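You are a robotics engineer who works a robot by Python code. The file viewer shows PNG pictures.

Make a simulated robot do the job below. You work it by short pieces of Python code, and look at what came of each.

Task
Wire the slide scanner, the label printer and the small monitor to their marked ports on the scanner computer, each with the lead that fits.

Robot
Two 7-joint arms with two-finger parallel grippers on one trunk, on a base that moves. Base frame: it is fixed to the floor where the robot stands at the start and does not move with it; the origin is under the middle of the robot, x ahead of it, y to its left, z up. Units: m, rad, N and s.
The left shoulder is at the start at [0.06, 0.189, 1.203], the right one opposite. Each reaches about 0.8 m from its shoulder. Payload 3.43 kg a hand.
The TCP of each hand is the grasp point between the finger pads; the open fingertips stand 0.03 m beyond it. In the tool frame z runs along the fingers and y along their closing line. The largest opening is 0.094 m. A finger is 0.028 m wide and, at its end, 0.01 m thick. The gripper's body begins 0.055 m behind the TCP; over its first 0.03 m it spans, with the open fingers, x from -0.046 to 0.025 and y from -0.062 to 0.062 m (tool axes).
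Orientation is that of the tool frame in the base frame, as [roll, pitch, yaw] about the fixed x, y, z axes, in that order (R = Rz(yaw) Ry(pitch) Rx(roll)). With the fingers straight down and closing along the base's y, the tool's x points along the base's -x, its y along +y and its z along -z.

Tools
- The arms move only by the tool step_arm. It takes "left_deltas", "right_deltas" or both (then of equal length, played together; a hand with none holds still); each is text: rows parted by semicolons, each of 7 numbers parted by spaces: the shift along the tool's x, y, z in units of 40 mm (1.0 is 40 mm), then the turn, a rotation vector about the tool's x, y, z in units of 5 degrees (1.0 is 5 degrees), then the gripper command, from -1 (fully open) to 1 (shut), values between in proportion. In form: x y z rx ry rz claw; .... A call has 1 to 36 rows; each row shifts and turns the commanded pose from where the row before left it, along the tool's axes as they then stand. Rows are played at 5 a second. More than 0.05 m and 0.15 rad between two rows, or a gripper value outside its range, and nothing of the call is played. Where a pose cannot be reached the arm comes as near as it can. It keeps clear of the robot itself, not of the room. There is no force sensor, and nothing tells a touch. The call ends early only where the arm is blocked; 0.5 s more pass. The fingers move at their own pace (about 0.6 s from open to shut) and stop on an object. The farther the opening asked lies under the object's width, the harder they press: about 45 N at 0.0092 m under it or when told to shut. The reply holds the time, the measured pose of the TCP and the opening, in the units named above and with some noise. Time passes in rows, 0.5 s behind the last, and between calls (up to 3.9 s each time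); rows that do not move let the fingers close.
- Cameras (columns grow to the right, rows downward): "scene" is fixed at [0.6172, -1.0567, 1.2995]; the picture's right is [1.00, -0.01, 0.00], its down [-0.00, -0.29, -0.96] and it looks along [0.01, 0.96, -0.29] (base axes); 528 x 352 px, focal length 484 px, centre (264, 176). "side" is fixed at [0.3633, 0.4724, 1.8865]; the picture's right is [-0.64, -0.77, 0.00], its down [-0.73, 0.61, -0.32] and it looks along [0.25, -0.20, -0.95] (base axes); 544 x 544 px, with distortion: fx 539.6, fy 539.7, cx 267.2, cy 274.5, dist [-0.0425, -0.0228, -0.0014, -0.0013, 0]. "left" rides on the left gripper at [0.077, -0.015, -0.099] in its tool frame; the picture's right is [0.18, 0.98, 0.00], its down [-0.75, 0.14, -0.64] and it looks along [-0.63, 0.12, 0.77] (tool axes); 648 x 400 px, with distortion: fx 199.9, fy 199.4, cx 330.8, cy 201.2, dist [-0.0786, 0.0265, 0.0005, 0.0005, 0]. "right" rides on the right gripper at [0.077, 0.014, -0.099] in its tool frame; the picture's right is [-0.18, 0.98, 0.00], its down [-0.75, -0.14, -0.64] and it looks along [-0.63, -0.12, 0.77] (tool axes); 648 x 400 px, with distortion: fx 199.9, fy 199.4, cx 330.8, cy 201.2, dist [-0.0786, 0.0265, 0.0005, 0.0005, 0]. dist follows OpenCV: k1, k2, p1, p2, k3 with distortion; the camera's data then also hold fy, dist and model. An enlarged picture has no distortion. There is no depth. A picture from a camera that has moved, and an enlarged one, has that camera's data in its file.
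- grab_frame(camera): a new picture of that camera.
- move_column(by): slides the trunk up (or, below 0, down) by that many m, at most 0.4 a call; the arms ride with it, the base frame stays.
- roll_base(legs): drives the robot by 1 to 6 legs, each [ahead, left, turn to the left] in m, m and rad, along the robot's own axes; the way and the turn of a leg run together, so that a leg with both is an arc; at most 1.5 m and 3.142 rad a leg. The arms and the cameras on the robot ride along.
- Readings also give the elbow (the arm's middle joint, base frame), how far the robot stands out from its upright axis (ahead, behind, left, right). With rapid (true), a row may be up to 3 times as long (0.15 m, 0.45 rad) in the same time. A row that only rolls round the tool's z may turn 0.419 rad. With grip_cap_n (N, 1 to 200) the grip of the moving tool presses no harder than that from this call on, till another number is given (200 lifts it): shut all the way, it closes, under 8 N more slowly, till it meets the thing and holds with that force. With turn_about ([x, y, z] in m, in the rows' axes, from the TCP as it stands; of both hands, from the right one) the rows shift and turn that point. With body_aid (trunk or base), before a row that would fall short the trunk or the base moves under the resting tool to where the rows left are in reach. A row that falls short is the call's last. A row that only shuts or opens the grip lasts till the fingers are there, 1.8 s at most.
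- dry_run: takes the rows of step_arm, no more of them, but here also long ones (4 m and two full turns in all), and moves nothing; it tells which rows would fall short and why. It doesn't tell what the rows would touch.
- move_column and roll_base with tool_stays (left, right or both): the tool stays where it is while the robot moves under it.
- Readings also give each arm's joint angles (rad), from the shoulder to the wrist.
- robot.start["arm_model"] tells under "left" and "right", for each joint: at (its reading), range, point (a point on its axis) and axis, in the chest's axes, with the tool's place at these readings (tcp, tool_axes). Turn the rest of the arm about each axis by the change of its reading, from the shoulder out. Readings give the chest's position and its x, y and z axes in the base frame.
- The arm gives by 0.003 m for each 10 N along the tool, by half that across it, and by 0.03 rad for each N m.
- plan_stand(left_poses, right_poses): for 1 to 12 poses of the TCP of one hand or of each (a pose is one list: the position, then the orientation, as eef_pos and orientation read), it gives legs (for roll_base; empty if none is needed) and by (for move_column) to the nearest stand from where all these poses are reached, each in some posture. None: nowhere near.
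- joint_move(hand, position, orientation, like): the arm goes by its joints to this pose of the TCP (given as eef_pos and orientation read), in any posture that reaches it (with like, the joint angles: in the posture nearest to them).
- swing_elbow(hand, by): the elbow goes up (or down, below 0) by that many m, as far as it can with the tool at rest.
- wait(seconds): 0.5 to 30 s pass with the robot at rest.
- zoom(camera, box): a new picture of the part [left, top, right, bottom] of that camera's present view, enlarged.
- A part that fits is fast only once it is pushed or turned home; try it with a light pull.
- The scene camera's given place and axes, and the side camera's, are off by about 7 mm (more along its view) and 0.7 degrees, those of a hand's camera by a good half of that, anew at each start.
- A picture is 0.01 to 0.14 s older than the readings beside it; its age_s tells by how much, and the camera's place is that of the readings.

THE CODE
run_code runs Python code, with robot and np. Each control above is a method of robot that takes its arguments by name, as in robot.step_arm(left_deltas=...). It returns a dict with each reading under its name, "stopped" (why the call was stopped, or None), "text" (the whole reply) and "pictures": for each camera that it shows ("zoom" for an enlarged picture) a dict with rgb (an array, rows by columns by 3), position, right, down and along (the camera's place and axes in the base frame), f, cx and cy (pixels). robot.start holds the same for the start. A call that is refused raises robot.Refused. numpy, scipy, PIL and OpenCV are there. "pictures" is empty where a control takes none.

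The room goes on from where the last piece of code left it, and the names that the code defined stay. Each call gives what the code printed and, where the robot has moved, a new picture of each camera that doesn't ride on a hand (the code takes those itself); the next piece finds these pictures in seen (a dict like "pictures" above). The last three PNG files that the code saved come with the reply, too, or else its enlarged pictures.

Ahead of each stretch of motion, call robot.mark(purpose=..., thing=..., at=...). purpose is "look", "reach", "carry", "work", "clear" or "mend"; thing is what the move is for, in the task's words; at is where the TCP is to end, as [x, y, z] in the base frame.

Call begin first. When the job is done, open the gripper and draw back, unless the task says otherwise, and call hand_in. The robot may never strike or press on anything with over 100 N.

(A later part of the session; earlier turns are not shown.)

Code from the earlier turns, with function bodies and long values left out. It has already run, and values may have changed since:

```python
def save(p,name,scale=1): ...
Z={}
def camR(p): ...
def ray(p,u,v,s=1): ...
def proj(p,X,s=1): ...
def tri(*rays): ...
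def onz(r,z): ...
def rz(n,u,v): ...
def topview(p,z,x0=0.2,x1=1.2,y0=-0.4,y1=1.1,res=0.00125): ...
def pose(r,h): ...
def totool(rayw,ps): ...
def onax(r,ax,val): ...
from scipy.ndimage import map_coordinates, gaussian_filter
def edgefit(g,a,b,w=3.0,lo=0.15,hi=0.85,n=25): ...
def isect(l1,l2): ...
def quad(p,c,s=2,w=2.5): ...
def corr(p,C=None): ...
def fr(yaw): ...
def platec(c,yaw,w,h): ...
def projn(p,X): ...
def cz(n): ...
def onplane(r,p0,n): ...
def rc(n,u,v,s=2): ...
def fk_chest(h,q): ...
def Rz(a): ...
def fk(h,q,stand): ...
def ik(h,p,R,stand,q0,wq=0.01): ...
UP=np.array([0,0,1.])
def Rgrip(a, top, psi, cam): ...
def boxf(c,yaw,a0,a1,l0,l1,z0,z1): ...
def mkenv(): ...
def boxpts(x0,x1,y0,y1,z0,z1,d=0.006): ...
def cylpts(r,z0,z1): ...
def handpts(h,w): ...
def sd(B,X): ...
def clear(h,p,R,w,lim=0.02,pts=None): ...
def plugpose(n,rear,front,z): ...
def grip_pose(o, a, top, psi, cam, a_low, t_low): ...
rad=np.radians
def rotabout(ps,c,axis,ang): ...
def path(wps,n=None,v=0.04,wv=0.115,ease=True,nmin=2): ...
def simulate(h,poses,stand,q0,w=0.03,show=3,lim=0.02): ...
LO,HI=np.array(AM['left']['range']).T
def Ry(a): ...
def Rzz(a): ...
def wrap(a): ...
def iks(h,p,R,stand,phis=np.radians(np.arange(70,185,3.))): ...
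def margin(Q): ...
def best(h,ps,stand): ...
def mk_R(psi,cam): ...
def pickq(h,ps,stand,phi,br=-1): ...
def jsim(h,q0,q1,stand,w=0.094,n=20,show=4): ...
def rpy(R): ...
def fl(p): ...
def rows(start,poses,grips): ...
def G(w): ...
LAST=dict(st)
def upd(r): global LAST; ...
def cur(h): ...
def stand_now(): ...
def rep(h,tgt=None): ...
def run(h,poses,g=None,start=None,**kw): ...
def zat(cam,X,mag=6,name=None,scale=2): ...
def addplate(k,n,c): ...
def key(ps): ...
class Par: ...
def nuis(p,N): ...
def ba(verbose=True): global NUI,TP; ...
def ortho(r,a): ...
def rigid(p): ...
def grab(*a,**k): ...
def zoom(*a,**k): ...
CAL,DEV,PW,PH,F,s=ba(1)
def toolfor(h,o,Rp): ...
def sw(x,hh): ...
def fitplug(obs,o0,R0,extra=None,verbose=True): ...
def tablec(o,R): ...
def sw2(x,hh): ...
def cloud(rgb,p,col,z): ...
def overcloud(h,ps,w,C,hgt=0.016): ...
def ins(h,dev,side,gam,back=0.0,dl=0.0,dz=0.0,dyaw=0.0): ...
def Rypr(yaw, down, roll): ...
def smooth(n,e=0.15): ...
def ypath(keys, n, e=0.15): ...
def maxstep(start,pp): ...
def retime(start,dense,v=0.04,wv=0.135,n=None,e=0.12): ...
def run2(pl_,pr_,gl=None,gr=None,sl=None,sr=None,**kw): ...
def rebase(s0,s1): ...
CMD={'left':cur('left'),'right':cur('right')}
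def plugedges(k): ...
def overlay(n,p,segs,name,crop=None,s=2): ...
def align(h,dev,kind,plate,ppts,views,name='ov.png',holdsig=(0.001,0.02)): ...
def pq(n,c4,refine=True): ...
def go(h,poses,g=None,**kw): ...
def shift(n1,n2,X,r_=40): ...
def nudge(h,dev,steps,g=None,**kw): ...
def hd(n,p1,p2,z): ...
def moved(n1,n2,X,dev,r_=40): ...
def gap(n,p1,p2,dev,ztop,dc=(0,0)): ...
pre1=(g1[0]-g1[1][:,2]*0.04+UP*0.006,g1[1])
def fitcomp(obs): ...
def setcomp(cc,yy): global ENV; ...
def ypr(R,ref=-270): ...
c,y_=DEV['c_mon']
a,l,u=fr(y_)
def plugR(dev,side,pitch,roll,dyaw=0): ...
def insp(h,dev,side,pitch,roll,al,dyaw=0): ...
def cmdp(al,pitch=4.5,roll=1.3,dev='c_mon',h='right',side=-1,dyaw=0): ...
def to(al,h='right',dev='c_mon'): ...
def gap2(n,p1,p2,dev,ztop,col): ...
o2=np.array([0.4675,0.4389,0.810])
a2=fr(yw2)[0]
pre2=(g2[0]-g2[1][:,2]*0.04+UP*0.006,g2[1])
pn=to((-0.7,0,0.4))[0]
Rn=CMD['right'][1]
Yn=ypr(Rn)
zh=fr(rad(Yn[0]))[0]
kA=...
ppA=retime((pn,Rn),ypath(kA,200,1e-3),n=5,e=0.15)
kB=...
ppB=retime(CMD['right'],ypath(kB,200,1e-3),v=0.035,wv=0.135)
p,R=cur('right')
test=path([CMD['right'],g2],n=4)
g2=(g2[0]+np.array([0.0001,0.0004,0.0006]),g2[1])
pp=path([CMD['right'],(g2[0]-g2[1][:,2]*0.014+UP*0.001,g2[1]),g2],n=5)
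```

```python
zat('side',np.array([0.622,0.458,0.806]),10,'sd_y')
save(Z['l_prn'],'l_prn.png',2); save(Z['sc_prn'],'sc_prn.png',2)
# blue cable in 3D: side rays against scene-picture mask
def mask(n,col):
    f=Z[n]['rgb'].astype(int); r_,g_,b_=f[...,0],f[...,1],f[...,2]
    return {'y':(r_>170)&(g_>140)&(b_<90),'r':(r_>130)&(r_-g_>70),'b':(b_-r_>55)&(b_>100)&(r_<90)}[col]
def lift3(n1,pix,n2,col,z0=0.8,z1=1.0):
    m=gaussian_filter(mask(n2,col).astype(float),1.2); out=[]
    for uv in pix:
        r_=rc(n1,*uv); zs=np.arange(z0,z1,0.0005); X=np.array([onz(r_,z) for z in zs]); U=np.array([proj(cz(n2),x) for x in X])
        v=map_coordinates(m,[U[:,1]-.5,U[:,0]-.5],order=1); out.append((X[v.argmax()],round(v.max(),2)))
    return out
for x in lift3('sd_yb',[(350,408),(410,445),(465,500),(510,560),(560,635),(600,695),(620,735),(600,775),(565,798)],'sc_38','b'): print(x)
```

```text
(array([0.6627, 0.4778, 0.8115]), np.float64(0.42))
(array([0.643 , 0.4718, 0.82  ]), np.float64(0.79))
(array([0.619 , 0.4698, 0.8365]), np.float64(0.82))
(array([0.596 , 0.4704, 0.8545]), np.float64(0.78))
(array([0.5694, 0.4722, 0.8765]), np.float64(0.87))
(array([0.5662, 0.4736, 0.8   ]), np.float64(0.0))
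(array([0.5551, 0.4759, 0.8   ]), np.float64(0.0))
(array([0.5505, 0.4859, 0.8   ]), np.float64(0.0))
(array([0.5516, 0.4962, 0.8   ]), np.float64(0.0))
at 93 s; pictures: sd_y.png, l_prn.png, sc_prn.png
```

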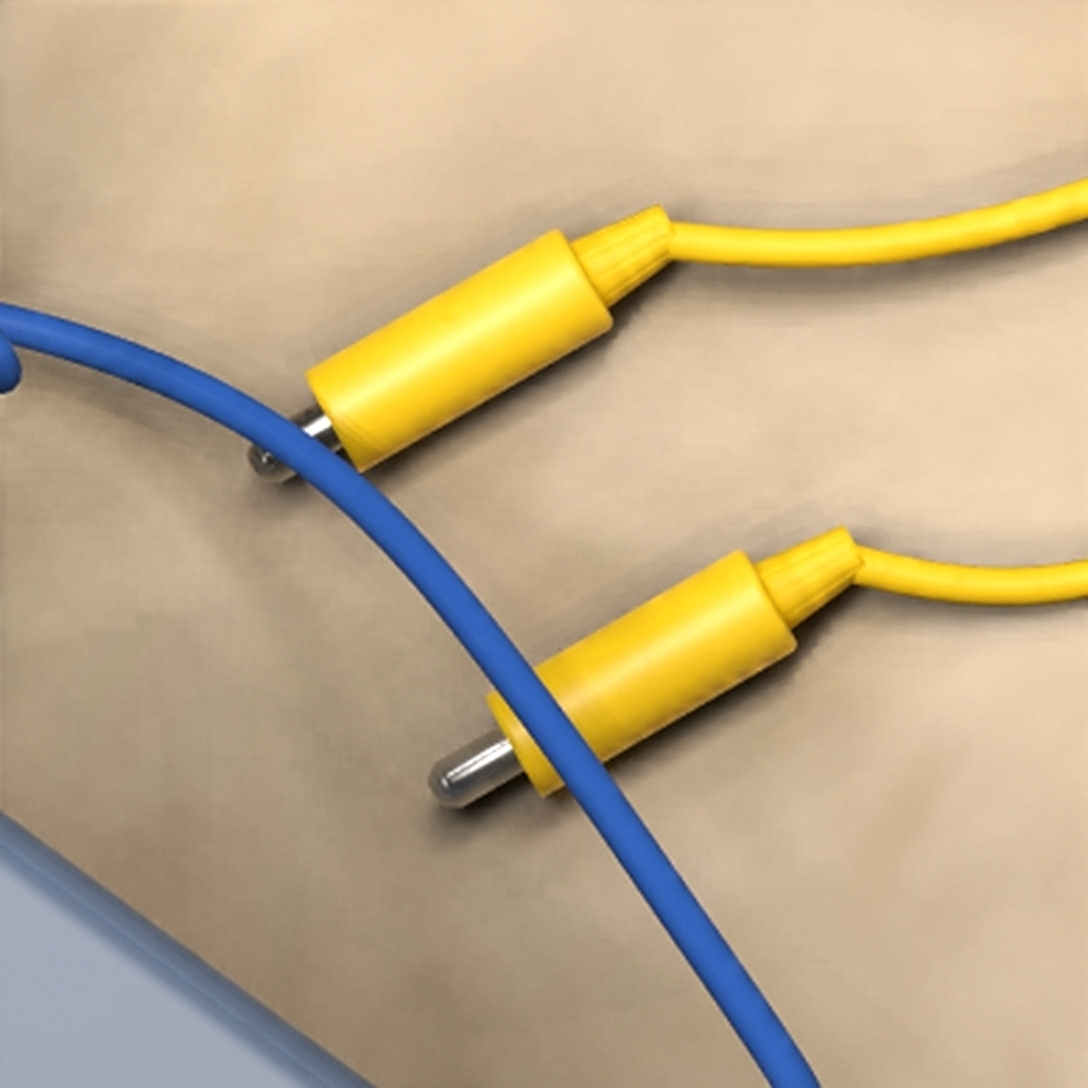

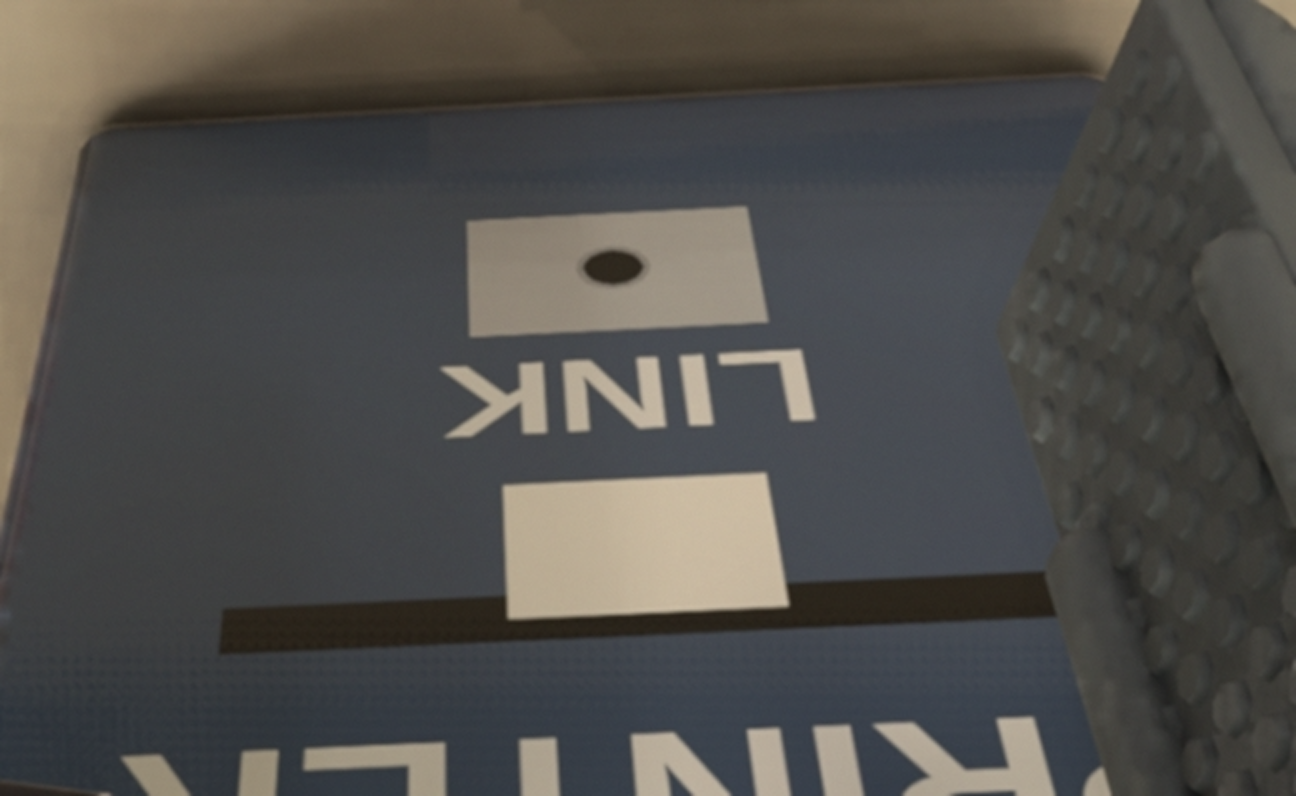

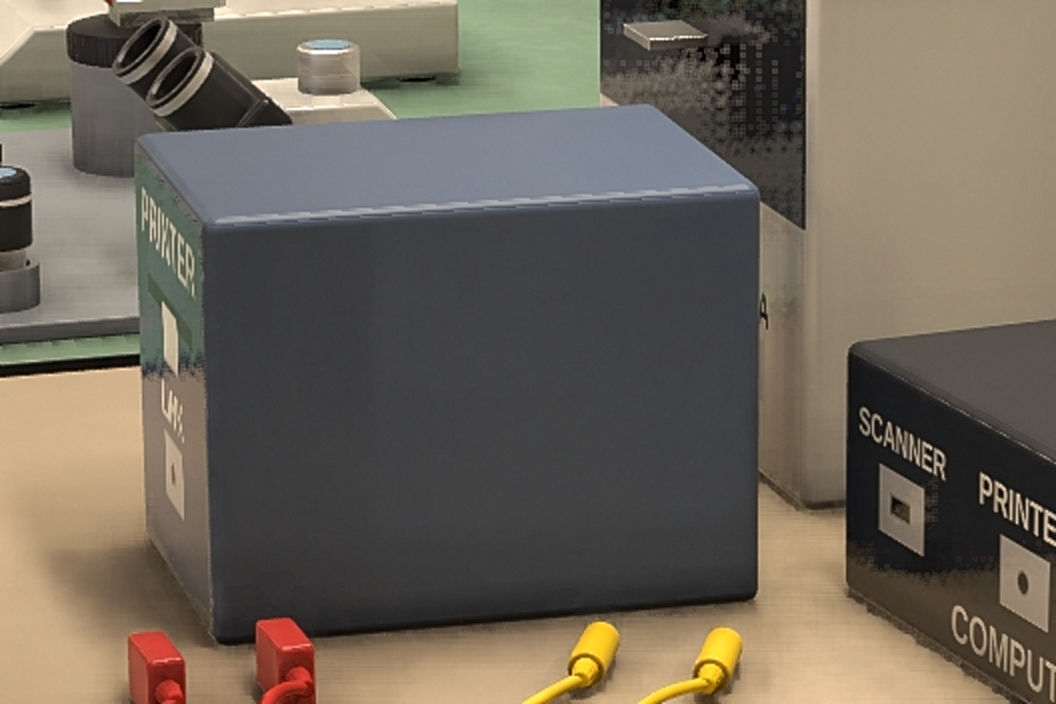

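```python
Y1=plugpose('sd_y',(586.5,276),(333,423.5),0.806); Y2=plugpose('sd_y',(770.5,598),(513.5,748),0.806)
print(Y1[0],np.degrees(Y1[1]),Y1[2],Y2[0],np.degrees(Y2[1]),Y2[2])
print('dia',np.linalg.norm(onz(rc('sd_y',559,228),.806)-onz(rc('sd_y',614,324),.806)),'pin tip',np.linalg.norm(onz(rc('sd_y',431,794),.806)-Y2[0]),'pin dia',np.linalg.norm(onz(rc('sd_y',470,754),.806)-onz(rc('sd_y',494,793),.806)))
print('hand cam',plugpose('r30y',(770,590),(824,355),0.806),plugpose('r30y',(414,495),(477,278),0.806))
st=stand_now(); print(st,LAST['left_joint angles'],cur('left')[0])
def ygrip(o,yaw,psi,cam,front=-0.0035,t_low=-0.0042):
    return grip_pose(o,fr(yaw)[0],UP,rad(psi),cam,front-0.028*np.sin(rad(psi)),t_low)
for cam in (1,-1):
    for nm,o,yw,psi in (('y1',Y1[0],Y1[1],70),('c_prn',*DEV['c_prn'],70),('y2',Y2[0],Y2[1],60),('prn',*DEV['prn'],60),('y2',Y2[0],Y2[1],45),('prn',*DEV['prn'],45)):
        ps=ygrip(o,yw,psi,cam); print(cam,nm,psi,ps[0],best('left',ps,st),clear('left',*ps,0.024,0.03))
```

```text
[0.6457 0.4676 0.806 ] 81.22682119440674 0.029892555524173862 [0.6071 0.4738 0.806 ] 80.98705741630204 0.030035788414595428
dia 0.011839879690856217 pin tip 0.00948481573720197 pin dia 0.004784831745502213
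hand cam (array([0.6449, 0.4696, 0.806 ]), np.float64(1.4278135507884693), np.float64(0.03115925915802638)) (array([0.6063, 0.4753, 0.806 ]), np.float64(1.422360857489262), np.float64(0.030676885196514243))
(0.1697, 0.2691, 0.002, 1.1988) [1.314, 0.326, 1.124, 1.405, -1.583, -1.127, -1.433] [0.4978 0.7448 0.9981]
1 y1 70 [0.6416 0.441  0.8348] {1: (np.float64(0.49), array([-0.21,  1.03,  0.37,  1.45, -0.86,  0.47, -0.7 ])), -1: (np.float64(0.57), array([-0.21,  1.03,  0.37,  1.45,  2.28, -0.47,  2.44]))} {'fing-table': 1.8, 'cam-printer': 19.3}
1 c_prn 70 [0.7119 0.4154 0.8692] {1: (np.float64(0.75), array([-0.17,  0.88,  0.49,  1.37, -1.07,  0.21, -1.56])), -1: (np.float64(0.79), array([-0.17,  0.88,  0.49,  1.37,  2.08, -0.21,  1.58]))} {'fing-computer': 3.5}
1 y2 60 [0.6023 0.4436 0.8348] {1: (np.float64(0.4), array([-0.32,  1.08,  0.26,  1.66, -1.19,  0.56, -0.26])), -1: (np.float64(0.44), array([-0.32,  0.69,  1.09,  1.01,  2.21, -0.66,  2.56]))} {'fing-table': 1.8}
1 prn 60 [0.4389 0.5358 0.8692] {1: (np.float64(-0.23), array([ 0.44, -0.35,  1.89,  1.67,  2.98,  0.59, -0.02])), -1: (np.float64(-0.23), array([ 0.44, -0.35,  1.89,  1.67, -0.16, -0.59,  3.12]))} {'fing-printer': 3.5}
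1 y2 45 [0.6016 0.4396 0.8329] {1: (np.float64(0.13), array([-0.44,  1.25,  0.16,  1.59, -1.17,  0.83, -0.18])), -1: (np.float64(0.37), array([-0.44,  0.78,  1.29,  0.62,  2.19, -0.99,  2.61]))} {'fing-table': 1.8}
1 prn 45 [0.435  0.5348 0.8673] {1: (np.float64(-0.61), array([ 0.55, -0.65,  2.27,  1.6 ,  2.87,  0.85, -0.03])), -1: (np.float64(-0.61), array([ 0.55, -0.65,  2.27,  1.6 , -0.27, -0.85,  3.11]))} {'fing-printer': 3.5}
-1 y1 70 [0.6416 0.441  0.8348] {1: (np.float64(0.49), array([-0.21,  1.03,  0.37,  1.45, -0.86,  0.47,  2.44])), -1: (np.float64(0.58), array([-0.21,  1.03,  0.37,  1.45,  2.28, -0.47, -0.7 ]))} {'fing-table': 1.8}
-1 c_prn 70 [0.7119 0.4154 0.8692] {1: (np.float64(0.75), array([-0.17,  0.88,  0.49,  1.37, -1.07,  0.21,  1.58])), -1: (np.float64(0.79), array([-0.17,  0.88,  0.49,  1.37,  2.08, -0.21, -1.56]))} {'fing-computer': 3.5}
-1 y2 60 [0.6023 0.4436 0.8348] {1: (np.float64(0.33), array([-0.32,  0.76,  0.94,  1.15, -0.98,  0.63,  2.63])), -1: (np.float64(0.84), array([-0.32,  0.94,  0.55,  1.46,  2.03, -0.58, -0.35]))} {'fing-table': 1.8}
-1 prn 60 [0.4389 0.5358 0.8692] {1: (np.float64(-0.23), array([ 0.44, -0.35,  1.89,  1.67,  2.98,  0.59,  3.12])), -1: (np.float64(-0.23), array([ 0.44, -0.35,  1.89,  1.67, -0.16, -0.59, -0.02]))} {'fing-printer': 3.5, 'body-printer': 21.9}
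-1 y2 45 [0.6016 0.4396 0.8329] {1: (np.float64(0.11), array([-0.44,  1.09,  0.49,  1.37, -1.13,  0.85,  2.9 ])), -1: (np.float64(0.85), array([-0.44,  1.09,  0.49,  1.37,  2.02, -0.85, -0.25]))} {'fing-table': 1.8, 'cam-table': 27.3}
-1 prn 45 [0.435  0.5348 0.8673] {1: (np.float64(-0.61), array([ 0.55, -0.65,  2.27,  1.6 ,  2.87,  0.85,  3.11])), -1: (np.float64(-0.61), array([ 0.55, -0.65,  2.27,  1.6 , -0.27, -0.85, -0.03]))} {'fing-printer': 3.5}
at 93 s; pictures: none, as the robot has not moved
```

```python
def ytasks(p1=65,p2=58): return {'y1':ygrip(Y1[0],Y1[1],p1,-1),'c_prn':ygrip(*DEV['c_prn'],p1,-1),'y2':ygrip(Y2[0],Y2[1],p2,-1),'prn':ygrip(*DEV['prn'],p2,-1)}
monI=insp('right',DEV['mon'],-1,4.5,1.3,(4,0,0.4)); monR=(monI[0]-monI[1][:,2]*0.05,monI[1])
TS=ytasks(); out=[]
for x in np.arange(0.16,0.31,0.03):
    for y in np.arange(-0.12,0.11,0.03):
        for hd in (0,):
            s_=(x,y,hd,1.2); m=[]
            for h,ps in [('left',v) for v in TS.values()]+[('right',monI),('right',monR)]:
                b=best(h,ps,s_); m.append(b[-1][0] if -1 in b else -9)
            out.append((min(m),round(x,2),round(y,2),m))
out.sort(key=lambda t:-t[0])
for o in out[:14]: print(o[0],o[1],o[2],np.array(o[3]))
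print({k:v for k,v in LAST.items() if 'out' in k or 'stand' in k or 'chest' in k})
for x in lift3('k_side0',[(410,762),(380,785),(340,812),(300,840),(265,863),(245,852),(225,840)],'k_scene0','b',0.82,1.05): print(x)
```

```text
0.63 0.28 -0.06 [0.99 1.   0.94 0.66 0.67 0.63]
0.61 0.28 -0.03 [0.95 0.95 0.89 0.66 0.66 0.61]
0.6 0.28 -0.09 [1.05 1.04 1.01 0.66 0.6  0.66]
0.58 0.28 0.0 [0.94 0.92 0.86 0.66 0.63 0.58]
0.55 0.28 0.03 [0.95 0.92 0.7  0.66 0.6  0.55]
0.53 0.25 0.06 [0.98 0.9  0.9  0.73 0.53 0.53]
0.52 0.25 -0.03 [1.01 1.04 0.97 0.75 0.52 0.63]
0.52 0.28 -0.12 [0.96 0.96 1.   0.66 0.52 0.68]
0.52 0.28 0.06 [0.88 0.89 0.58 0.65 0.57 0.52]
0.5 0.25 0.03 [0.94 0.98 0.85 0.76 0.5  0.54]
0.49 0.25 0.0 [1.01 1.05 0.91 0.75 0.49 0.59]
0.44 0.28 0.09 [0.88 0.81 0.5  0.44 0.55 0.5 ]
0.42 0.25 0.09 [0.9  0.95 0.81 0.45 0.42 0.5 ]
0.41 0.25 -0.06 [0.98 0.99 1.01 0.74 0.41 0.63]
{"right joints allow a turn about the tool's z of": [6.109, -0.349], 'stands out': [0.413, 0.263, 0.594, 0.276], 'chest position': [0.1711, 0.269, 1.1988], 'chest axes': [[1.0, -0.0018, -0.0008], [0.0018, 1.0, -0.0017], [0.0008, 0.0017, 1.0]]}
(array([0.5498, 0.4881, 0.82  ]), np.float64(0.0))
(array([0.551 , 0.5243, 0.82  ]), np.float64(0.0))
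(array([0.5554, 0.57  , 0.82  ]), np.float64(0.0))
(array([0.5589, 0.6158, 0.82  ]), np.float64(0.0))
(array([0.5631, 0.6546, 0.82  ]), np.float64(0.0))
(array([0.5837, 0.6635, 0.82  ]), np.float64(0.0))
(array([0.6053, 0.6719, 0.82  ]), np.float64(0.0))
at 93 s; pictures: none, as the robot has not moved
```

```python
stB=(0.25,0.02,0.0,1.2); dB=np.array([stB[0]-st[0],stB[1]-st[1],0])
PS1,PS2=64,60
gy1=ygrip(Y1[0]+np.array([0,0.0005,0]),Y1[1],PS1,-1); print(ypr(gy1[1],-180))
# call 1
kL=[(0,CMD['left'][0],*ypr(CMD['left'][1],-80)),(0.5,np.array([0.505,0.705,1.015]),8,36,-125),(1,np.array([0.525,0.665,1.015]),32,48,-165)]
kR=[(0,CMD['right'][0],*ypr(CMD['right'][1],-360)),(0.3,CMD['right'][0]+np.array([0.006,-0.015,0.035]),106,35,-355),(1,np.array([0.525,0.325,0.925]),85,30,-325)]
n1=len(retime(CMD['left'],ypath(kL,200,1e-3),v=0.035,wv=0.14)); print(n1)
pL1=retime(CMD['left'],ypath(kL,200,1e-3),n=n1); pR1=retime(CMD['right'],ypath(kR,200,1e-3),n=n1)
print(maxstep(CMD['left'],pL1),maxstep(CMD['right'],pR1))
qL=simulate('left',pL1,st,LAST['left_joint angles'],w=0.026,show=3,lim=0.04)
qR=simulate('right',pR1,st,LAST['right_joint angles'],w=0.011,show=3)
# ride
worst={}
for t in np.linspace(0,1,15):
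    for k,d in clear('left',pL1[-1][0]+dB*t,pL1[-1][1],0.026,0.06).items(): worst[k]=min(worst.get(k,999),d)
print('ride',worst)
sL=(pL1[-1][0]+dB,pL1[-1][1]); prey1=(gy1[0]-gy1[1][:,2]*0.045,gy1[1])
kL2=[(0,sL[0],32,48,-165),(0.6,np.array([0.628,0.405,0.94]),68,60,-177),(1,prey1[0],*ypr(gy1[1],-180))]
pL2=retime(sL,ypath(kL2,200,1e-3),v=0.035,wv=0.135); print(len(pL2))
qL=simulate('left',pL2+path([prey1,gy1],n=3),stB,qL,w=0.026,show=2,lim=0.04)
```

```text
(np.float64(81.22682119440674), np.float64(64.00000000000001), np.float64(-180.0))
17
(np.float64(0.006338103730797893), 0.13470323046973554) (np.float64(0.017264350521770368), 0.06157536608869043)
0 [0.5   0.743 1.001] [ 1.3   0.32  1.12  1.42 -1.57 -1.11 -1.39] err 0.000 0.000 jump 0.04
3 [0.501 0.728 1.009] [ 1.24  0.2   1.1   1.6  -1.43 -1.   -1.13] err 0.000 0.000 jump 0.09
6 [0.504 0.712 1.014] [ 1.16  0.1   1.07  1.78 -1.2  -0.89 -0.87] err 0.000 0.000 jump 0.09
9 [0.508 0.696 1.015] [ 1.03  0.01  1.06  1.91 -0.91 -0.79 -0.62] err 0.000 0.000 jump 0.11
12 [0.515 0.68  1.015] [ 0.84 -0.05  1.04  1.99 -0.55 -0.67 -0.4 ] err 0.000 0.000 jump 0.13
15 [0.524 0.666 1.015] [ 0.66 -0.08  1.01  2.01 -0.16 -0.55 -0.24] err 0.000 0.000 jump 0.11
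16 [0.525 0.665 1.015] [ 0.64 -0.08  1.01  2.01 -0.11 -0.53 -0.23] err 0.000 0.000 jump 0.05
closest {}
0 [0.479 0.402 0.837] [-0.49  0.96  0.86  1.21 -1.47 -0.94 -2.99] err 0.000 0.000 jump 0.03
3 [0.488 0.383 0.875] [-0.43  0.81  0.87  1.36 -1.47 -0.95 -2.89] err 0.000 0.000 jump 0.04
6 [0.497 0.367 0.895] [-0.38  0.74  0.87  1.45 -1.43 -0.96 -2.79] err 0.000 0.000 jump 0.03
9 [0.506 0.352 0.908] [-0.33  0.69  0.88  1.52 -1.37 -0.99 -2.71] err 0.000 0.000 jump 0.03
12 [0.516 0.339 0.917] [-0.28  0.66  0.89  1.57 -1.31 -1.02 -2.62] err 0.000 0.000 jump 0.03
15 [0.524 0.326 0.924] [-0.24  0.64  0.89  1.61 -1.25 -1.05 -2.55] err 0.000 0.000 jump 0.02
16 [0.525 0.325 0.925] [-0.24  0.64  0.9   1.62 -1.24 -1.05 -2.54] err 0.000 0.000 jump 0.01
closest {'fing-table': (8.0, 0)}
ride {'fing-printer': 39.7}
10
0 [0.607 0.414 1.012] [ 0.61 -0.06  1.01  2.   -0.01 -0.52 -0.24] err 0.000 0.000 jump 0.10
2 [0.613 0.409 0.994] [ 0.48  0.05  0.94  1.97  0.42 -0.48 -0.3 ] err 0.000 0.000 jump 0.21
4 [0.62  0.406 0.972] [ 0.39  0.21  0.85  1.92  0.77 -0.46 -0.32] err 0.000 0.000 jump 0.17
6 [0.628 0.405 0.941] [ 0.35  0.4   0.75  1.84  1.07 -0.44 -0.32] err 0.000 0.000 jump 0.14
8 [0.637 0.415 0.889] [ 0.36  0.65  0.66  1.7   1.3  -0.41 -0.31] err 0.000 0.000 jump 0.13
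10 [0.639 0.426 0.863] [ 0.39  0.74  0.66  1.61  1.3  -0.4  -0.3 ] err 0.000 0.000 jump 0.04
12 [0.641 0.439 0.835] [ 0.42  0.84  0.67  1.51  1.25 -0.4  -0.28] err 0.000 0.000 jump 0.04
closest {'fing-table': (1.8, 12)}
at 93 s; pictures: none, as the robot has not moved
```

```python
kL=[(0,CMD['left'][0],*ypr(CMD['left'][1],-80)),(1,np.array([0.535,0.69,1.02]),14,37,-132)]
n1=max(11,len(retime(CMD['left'],ypath(kL,200,1e-3),v=0.035,wv=0.14))); print(n1)
pL1=retime(CMD['left'],ypath(kL,200,1e-3),n=n1); pR1=retime(CMD['right'],ypath(kR,200,1e-3),n=n1)
print(maxstep(CMD['left'],pL1),maxstep(CMD['right'],pR1))
qL=simulate('left',pL1,st,LAST['left_joint angles'],w=0.026,show=3,lim=0.06)
worst={}
for t in np.linspace(0,1,15):
    for k,d in clear('left',pL1[-1][0]+dB*t,pL1[-1][1],0.026,0.07).items(): worst[k]=min(worst.get(k,999),d)
print('ride',worst)
print(LO,HI)
print(robot.dry_run(left_deltas=rows(CMD['left'],pL1,[G(0.026)]*n1),right_deltas=rows(CMD['right'],pR1,[1]*n1))['text'])
```

```text
11
(np.float64(0.007105046161707647), 0.1203889030033149) (np.float64(0.02581193638640964), 0.09516024611257096)
0 [0.501 0.743 1.001] [ 1.29  0.31  1.12  1.43 -1.56 -1.1  -1.39] err 0.000 0.000 jump 0.04
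3 [0.512 0.726 1.007] [ 1.2   0.19  1.12  1.6  -1.34 -0.99 -1.17] err 0.000 0.000 jump 0.08
6 [0.523 0.709 1.013] [ 1.08  0.09  1.11  1.75 -1.09 -0.9  -0.94] err 0.000 0.000 jump 0.09
9 [0.534 0.692 1.019] [ 0.94  0.02  1.08  1.86 -0.82 -0.8  -0.71] err 0.000 0.000 jump 0.09
10 [0.535 0.69  1.02 ] [ 0.92  0.01  1.07  1.88 -0.78 -0.79 -0.67] err 0.000 0.000 jump 0.04
closest {}
ride {'fing-printer': 40.8, 'cam-printer': 63.4}
[-2.2515 -0.3142 -0.4538  0.0349 -2.8623 -2.0071 -3.002 ] [2.2515 2.7053 1.6581 2.5656 2.8623 0.9599 3.002 ]
every row is in reach
at 93 s; pictures: scene, side
```

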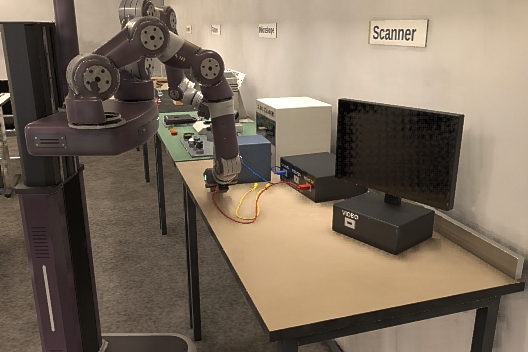

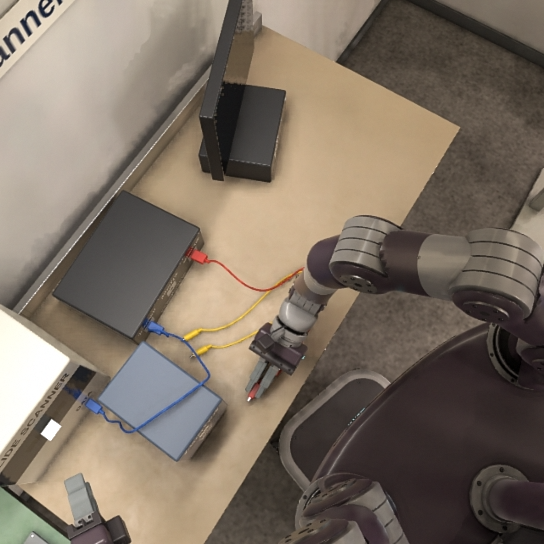

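```python
robot.mark(purpose='carry',thing='monitor lead (red), second plug, toward the monitor',at=fl(pR1[-1][0]+dB))
run2(pL1,pR1,G(0.026),1)
zat('scene',np.array([0.58,0.45,0.90]),3.5,'sc_40')
zat('side',np.array([0.58,0.45,0.90]),2,'sd_40')
```

```text
left p=[0.5332 0.6895 1.0192] w=0.0258 q=[ 0.94  0.    1.08  1.88 -0.79 -0.8  -0.68] err mm [-1.8 -0.5 -0.8] deg [ 0.27 -0.23  0.06] | stand [0.1697 0.2691 0.002  1.1991] t 96.3 stopped None
right p=[0.5256 0.3244 0.9229] w=0.0108 q=[-0.24  0.64  0.91  1.6  -1.24 -1.05 -2.54] err mm [ 0.6 -0.6 -2.1] deg [ 0.11 -0.23 -0.07] | stand [0.1697 0.2691 0.002  1.1991] t 96.3 stopped None
at 96 s; pictures: scene, side, sc_40.png, sd_40.png
```

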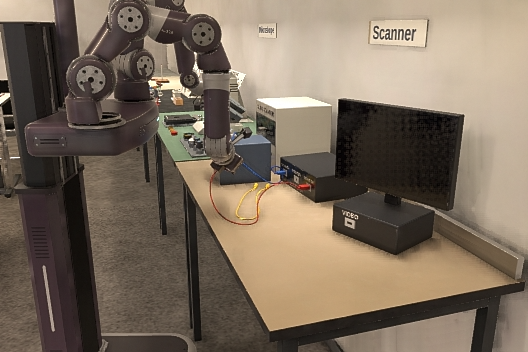

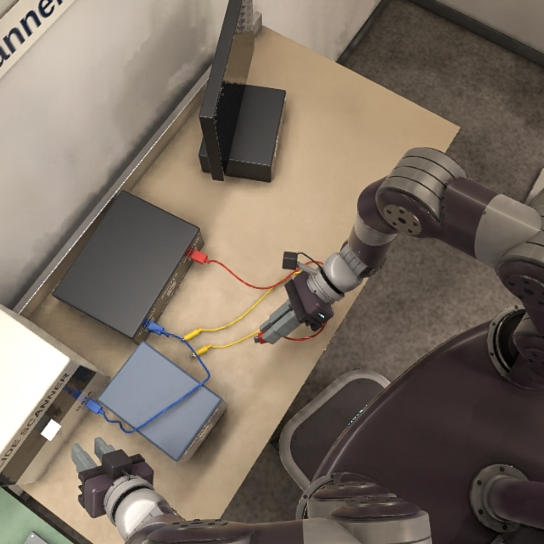

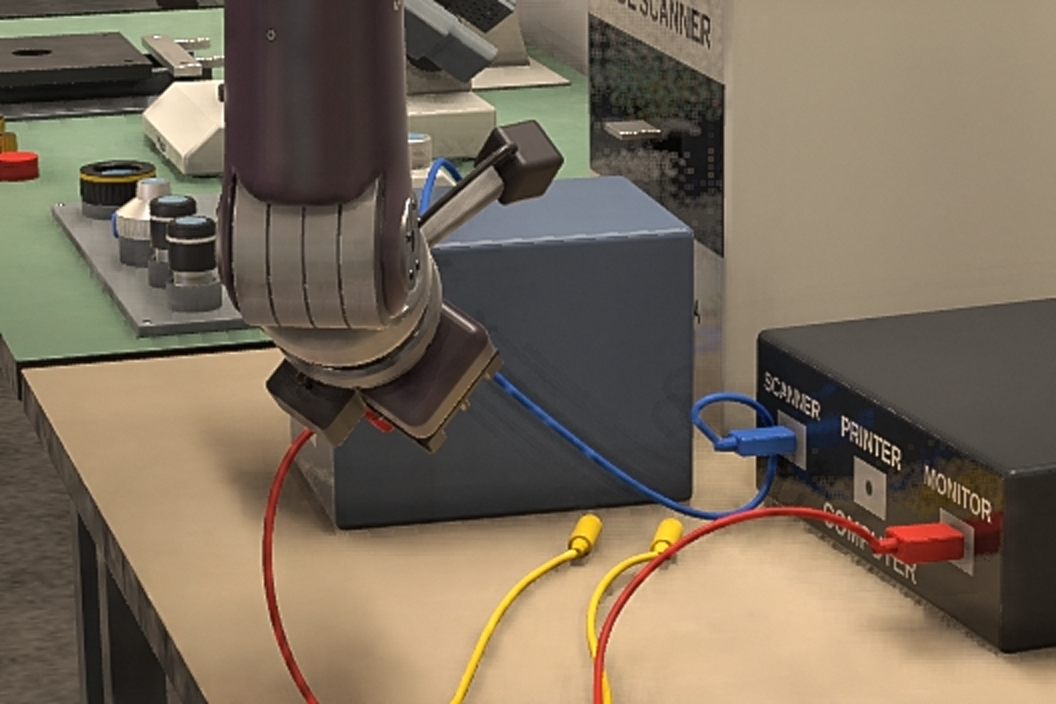

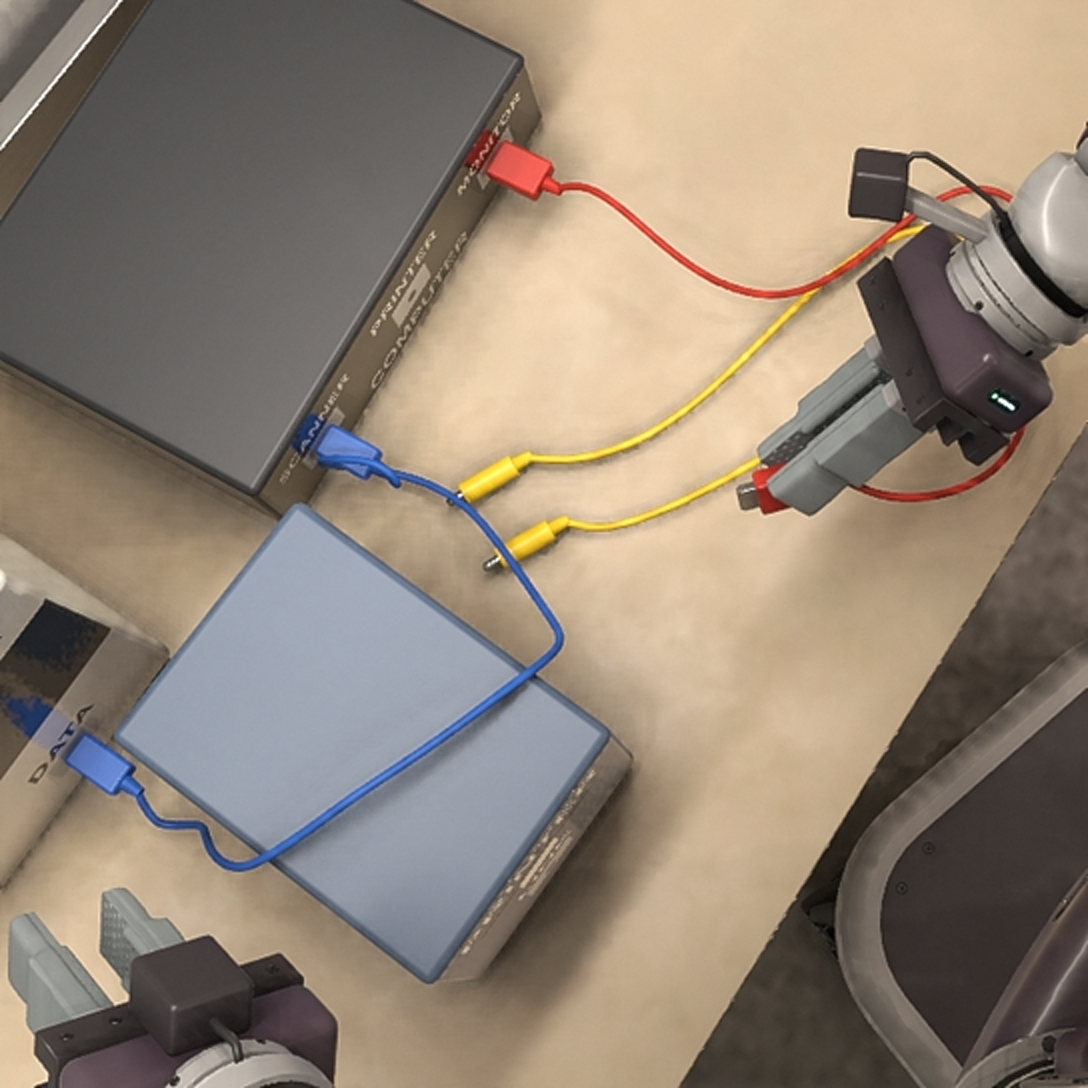

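```python
robot.mark(purpose='carry',thing='monitor lead (red), second plug, toward the monitor',at=fl(pR1[-1][0]+dB))
r=upd(robot.roll_base(legs=[[0.08,-0.249,0.0]]))
print(r['stopped']); rep('left'); rep('right')
zat('side',np.array([0.62,0.28,0.85]),1.8,'sd_41')
zat('scene',np.array([0.62,0.28,0.88]),3,'sc_41')
p=grab('left','l41'); save(p,'l41.png',2)
```

```text
None
left p=[0.6132 0.4411 1.0191] w=0.0258 q=[ 0.94  0.01  1.07  1.88 -0.8  -0.8  -0.68] | stand [ 0.2489  0.0176 -0.003   1.1994] t 98.6 stopped None
right p=[0.6053 0.0759 0.9207] w=0.0108 q=[-0.24  0.64  0.91  1.6  -1.24 -1.05 -2.54] | stand [ 0.2489  0.0176 -0.003   1.1994] t 98.6 stopped None
at 99 s; pictures: scene, side, sd_41.png, sc_41.png, l41.png
```

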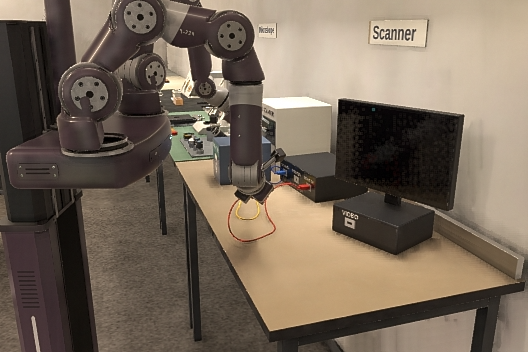

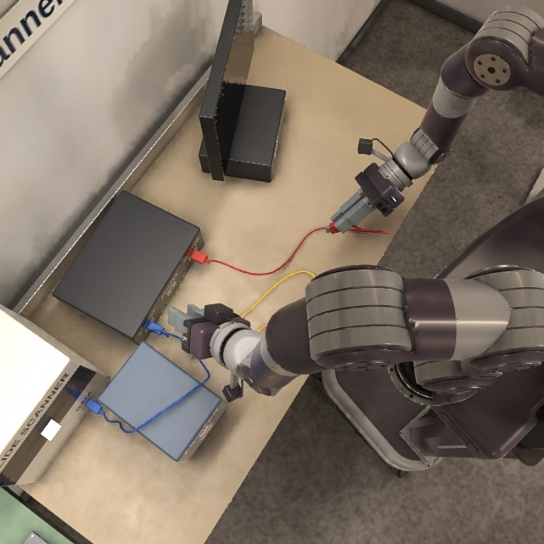

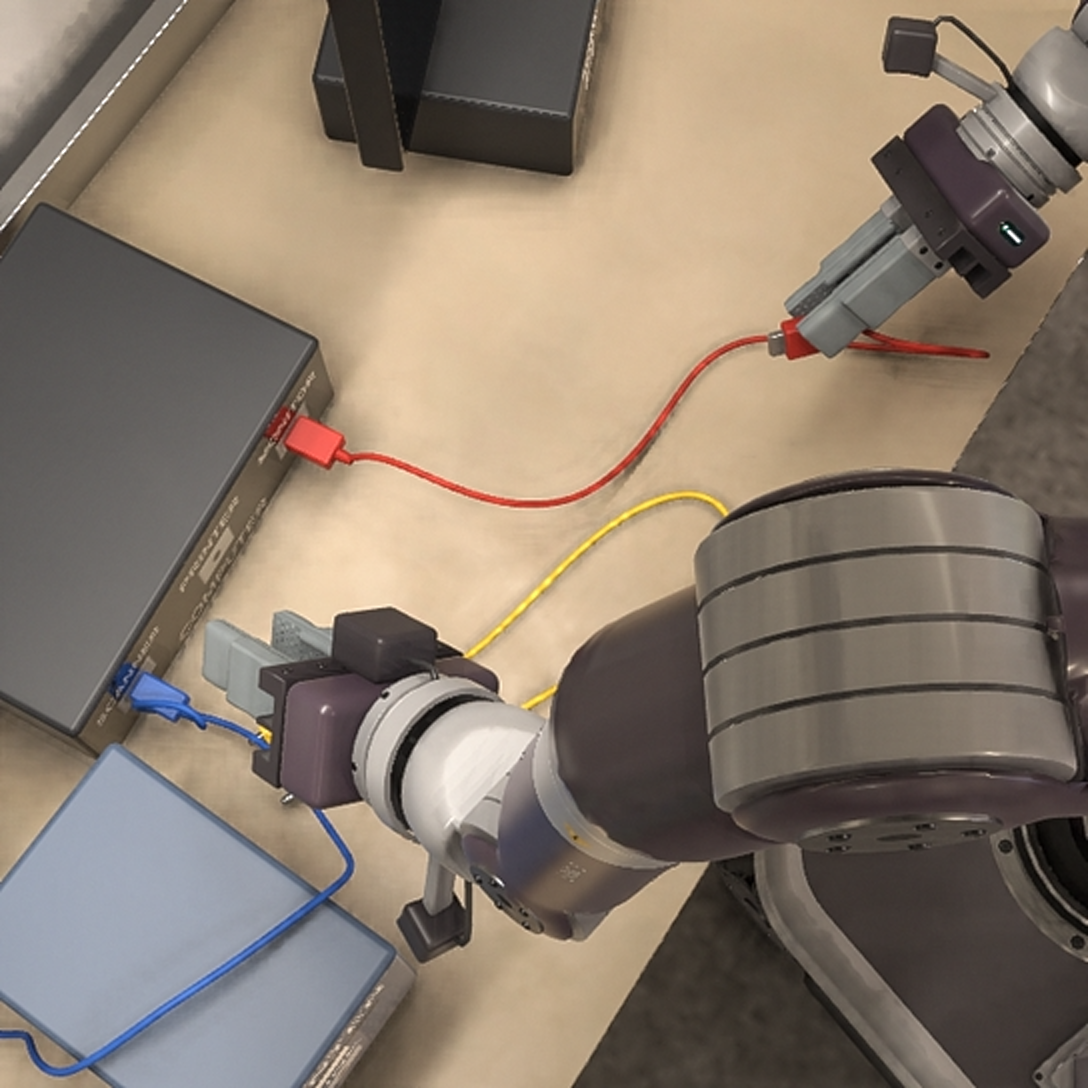

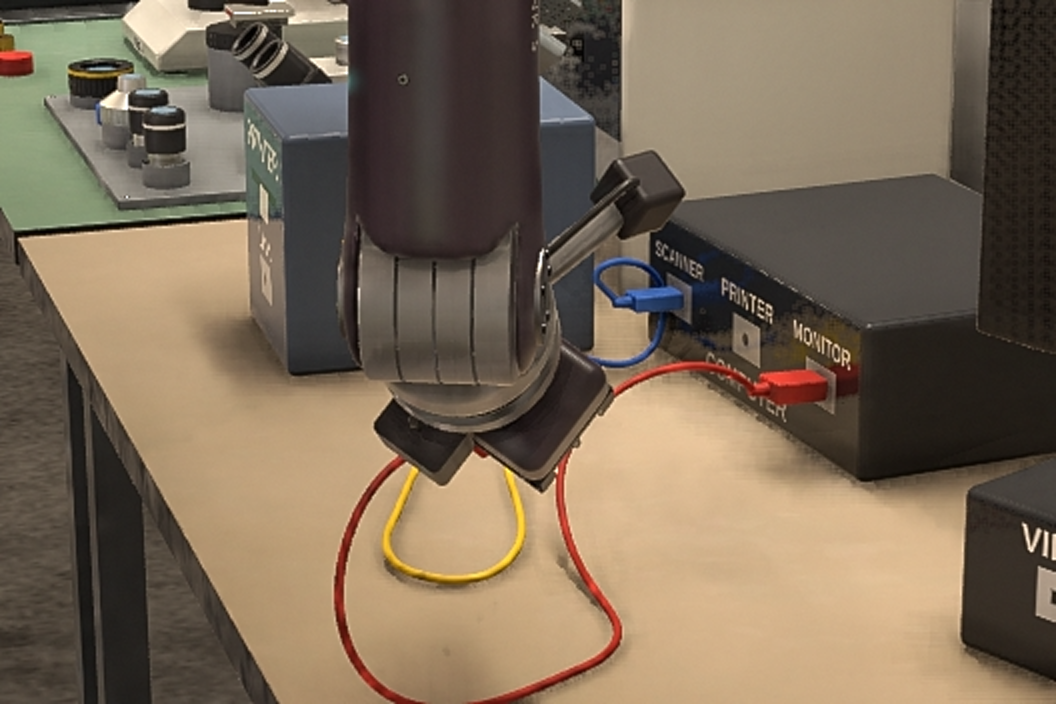

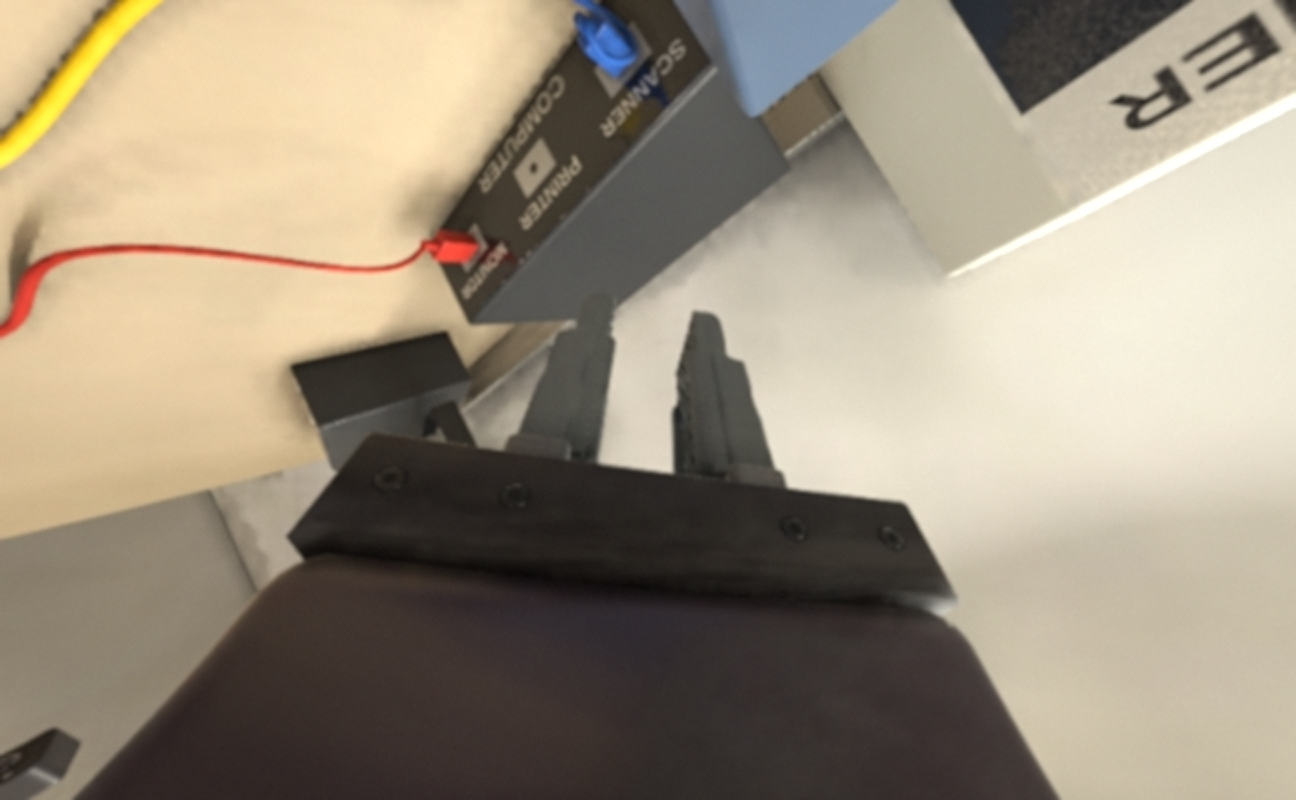

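```python
def rebase(ps,s0,s1):
    B=Rzz(s1[2]-s0[2]); return B@(ps[0]-np.array([s0[0],s0[1],0]))+np.array([s1[0],s1[1],0]),B@ps[1]
stB=stand_now()
for h in ('left','right'):
    CMD[h]=rebase(CMD[h],(0.1697,0.2691,0.002),stB); rep(h,CMD[h])
prey1=(gy1[0]-gy1[1][:,2]*0.04,gy1[1])
sL=CMD['left']
kL2=[(0,sL[0],*ypr(sL[1],-132)),(0.4,np.array([0.622,0.415,0.985]),42,50,-162),(0.75,np.array([0.633,0.412,0.92]),72,61,-178),(1,prey1[0],*ypr(gy1[1],-180))]
pL2=retime(sL,ypath(kL2,200,1e-3),v=0.03,wv=0.135); print(len(pL2),maxstep(sL,pL2))
qL=simulate('left',pL2+path([prey1,gy1],n=3),stB,LAST['left_joint angles'],w=0.026,show=2,lim=0.05)
BC=np.array([[0.6627,0.4778,0.8115],[0.643,0.4718,0.82],[0.619,0.4698,0.8365],[0.596,0.4704,0.8545],[0.5694,0.4722,0.8765],[0.548,0.4735,0.90],[0.534,0.476,0.922],[0.528,0.486,0.938],[0.528,0.497,0.943]])
BC=np.vstack([np.linspace(p,q,6) for p,q in zip(BC,BC[1:])])
def cabdist(h,ps,w,C):
    return {k:round(float(np.linalg.norm((ps[0]+v@ps[1].T)[:,None]-C[None],axis=2).min())*1000) for k,v in handpts(h,w).items()}
for ps in pL2[::3]+[prey1,gy1]: print(cabdist('left',ps,0.026,BC))
test=pL2+path([prey1,gy1],n=3); print(robot.dry_run(left_deltas=rows(CMD['left'],test,[G(0.026)]*len(test)))['text'])
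```

```text
left p=[0.6132 0.4411 1.0191] w=0.0258 q=[ 0.94  0.01  1.07  1.88 -0.8  -0.8  -0.68] err mm [-3.1  4.4 -0.9] deg [-0.06 -0.13  0.05] | stand [ 0.2489  0.0176 -0.003   1.1994] t 98.6 stopped None
right p=[0.6053 0.0759 0.9207] w=0.0108 q=[-0.24  0.64  0.91  1.6  -1.24 -1.05 -2.54] err mm [ 0.8  4.2 -4.3] deg [ 0.21 -0.16  0.28] | stand [ 0.2489  0.0176 -0.003   1.1994] t 98.6 stopped None
17 (np.float64(0.0243857782619677), 0.13285396238742544)
0 [0.616 0.435 1.019] [ 0.9   0.01  1.07  1.88 -0.75 -0.78 -0.66] err 0.000 0.000 jump 0.05
2 [0.617 0.429 1.014] [ 0.8  -0.02  1.07  1.92 -0.52 -0.71 -0.56] err 0.000 0.000 jump 0.14
4 [0.619 0.422 1.005] [ 0.68 -0.03  1.07  1.92 -0.23 -0.63 -0.47] err 0.000 0.000 jump 0.15
6 [0.621 0.417 0.993] [ 0.57  0.01  1.06  1.9   0.09 -0.57 -0.41] err 0.000 0.000 jump 0.16
8 [0.623 0.414 0.979] [ 0.48  0.09  1.01  1.87  0.41 -0.51 -0.38] err 0.000 0.000 jump 0.16
10 [0.626 0.413 0.961] [ 0.42  0.22  0.93  1.83  0.72 -0.47 -0.37] err 0.000 0.000 jump 0.15
12 [0.63  0.412 0.939] [ 0.38  0.37  0.83  1.78  1.01 -0.44 -0.36] err 0.000 0.000 jump 0.14
14 [0.636 0.414 0.9  ] [ 0.37  0.58  0.72  1.69  1.28 -0.41 -0.35] err 0.000 0.000 jump 0.13
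16 [0.639 0.422 0.871] [ 0.39  0.7   0.69  1.6   1.35 -0.4  -0.34] err 0.000 0.000 jump 0.03
18 [0.64  0.434 0.846] [ 0.42  0.78  0.71  1.51  1.3  -0.39 -0.32] err 0.000 0.000 jump 0.05
19 [0.641 0.439 0.835] [ 0.43  0.82  0.71  1.47  1.28 -0.39 -0.32] err 0.000 0.000 jump 0.04
closest {'fing-table': (1.8, 19), 'fing-printer': (48.2, 19), 'body-computer': (46.3, 19)}
{'fing': 112, 'body': 113, 'wrist': 132, 'cam': 89}
{'fing': 113, 'body': 121, 'wrist': 143, 'cam': 106}
{'fing': 100, 'body': 111, 'wrist': 151, 'cam': 135}
{'fing': 83, 'body': 106, 'wrist': 152, 'cam': 158}
{'fing': 67, 'body': 104, 'wrist': 146, 'cam': 173}
{'fing': 27, 'body': 77, 'wrist': 118, 'cam': 168}
{'fing': 22, 'body': 72, 'wrist': 114, 'cam': 164}
{'fing': 10, 'body': 42, 'wrist': 87, 'cam': 137}
every row is in reach
at 99 s; pictures: scene, side
```

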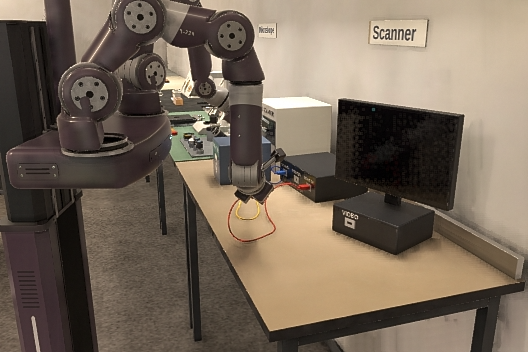

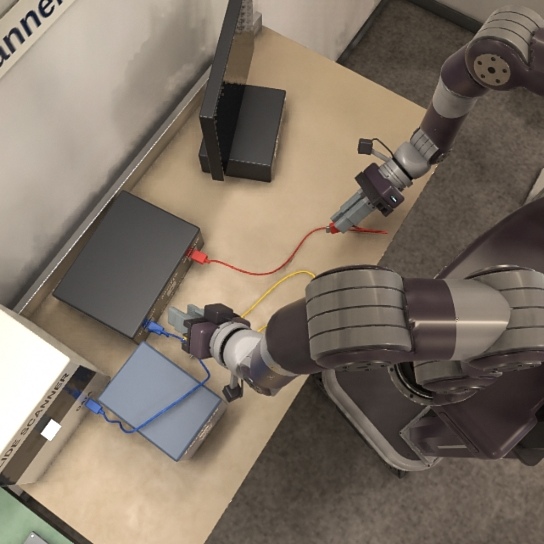

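```python
B=Rzz(rad(-0.1))
CMD['left']=(pL1[-1][0]+np.array([0.0802,-0.2484,0]),B@pL1[-1][1]); CMD['right']=(pR1[-1][0]+np.array([0.0797,-0.2485,0]),B@pR1[-1][1])
sL=CMD['left']; kL2[0]=(0,sL[0],*ypr(sL[1],-132))
pL2=retime(sL,ypath(kL2,200,1e-3),v=0.03,wv=0.135)
robot.mark(purpose='reach',thing='printer lead (yellow), first plug',at=fl(gy1[0]))
go('left',pL2,G(0.026))
p=grab('left','l42w'); save(p,'l42w.png',2)
zat('left',Y1[0]-fr(Y1[1])[0]*0.015,4,'l42')
zat('side',np.array([0.635,0.45,0.82]),6,'sd_42')
```

```text
left p=[0.635  0.4228 0.8695] w=0.0258 q=[ 0.38  0.67  0.72  1.6   1.33 -0.4  -0.32] err mm [-3.6  0.9 -1.4] deg [-0.21  0.05  0.18] | stand [ 0.2489  0.0176 -0.003   1.1988] t 102.3 stopped None
at 102 s; pictures: scene, side, l42w.png, l42.png, sd_42.png
```

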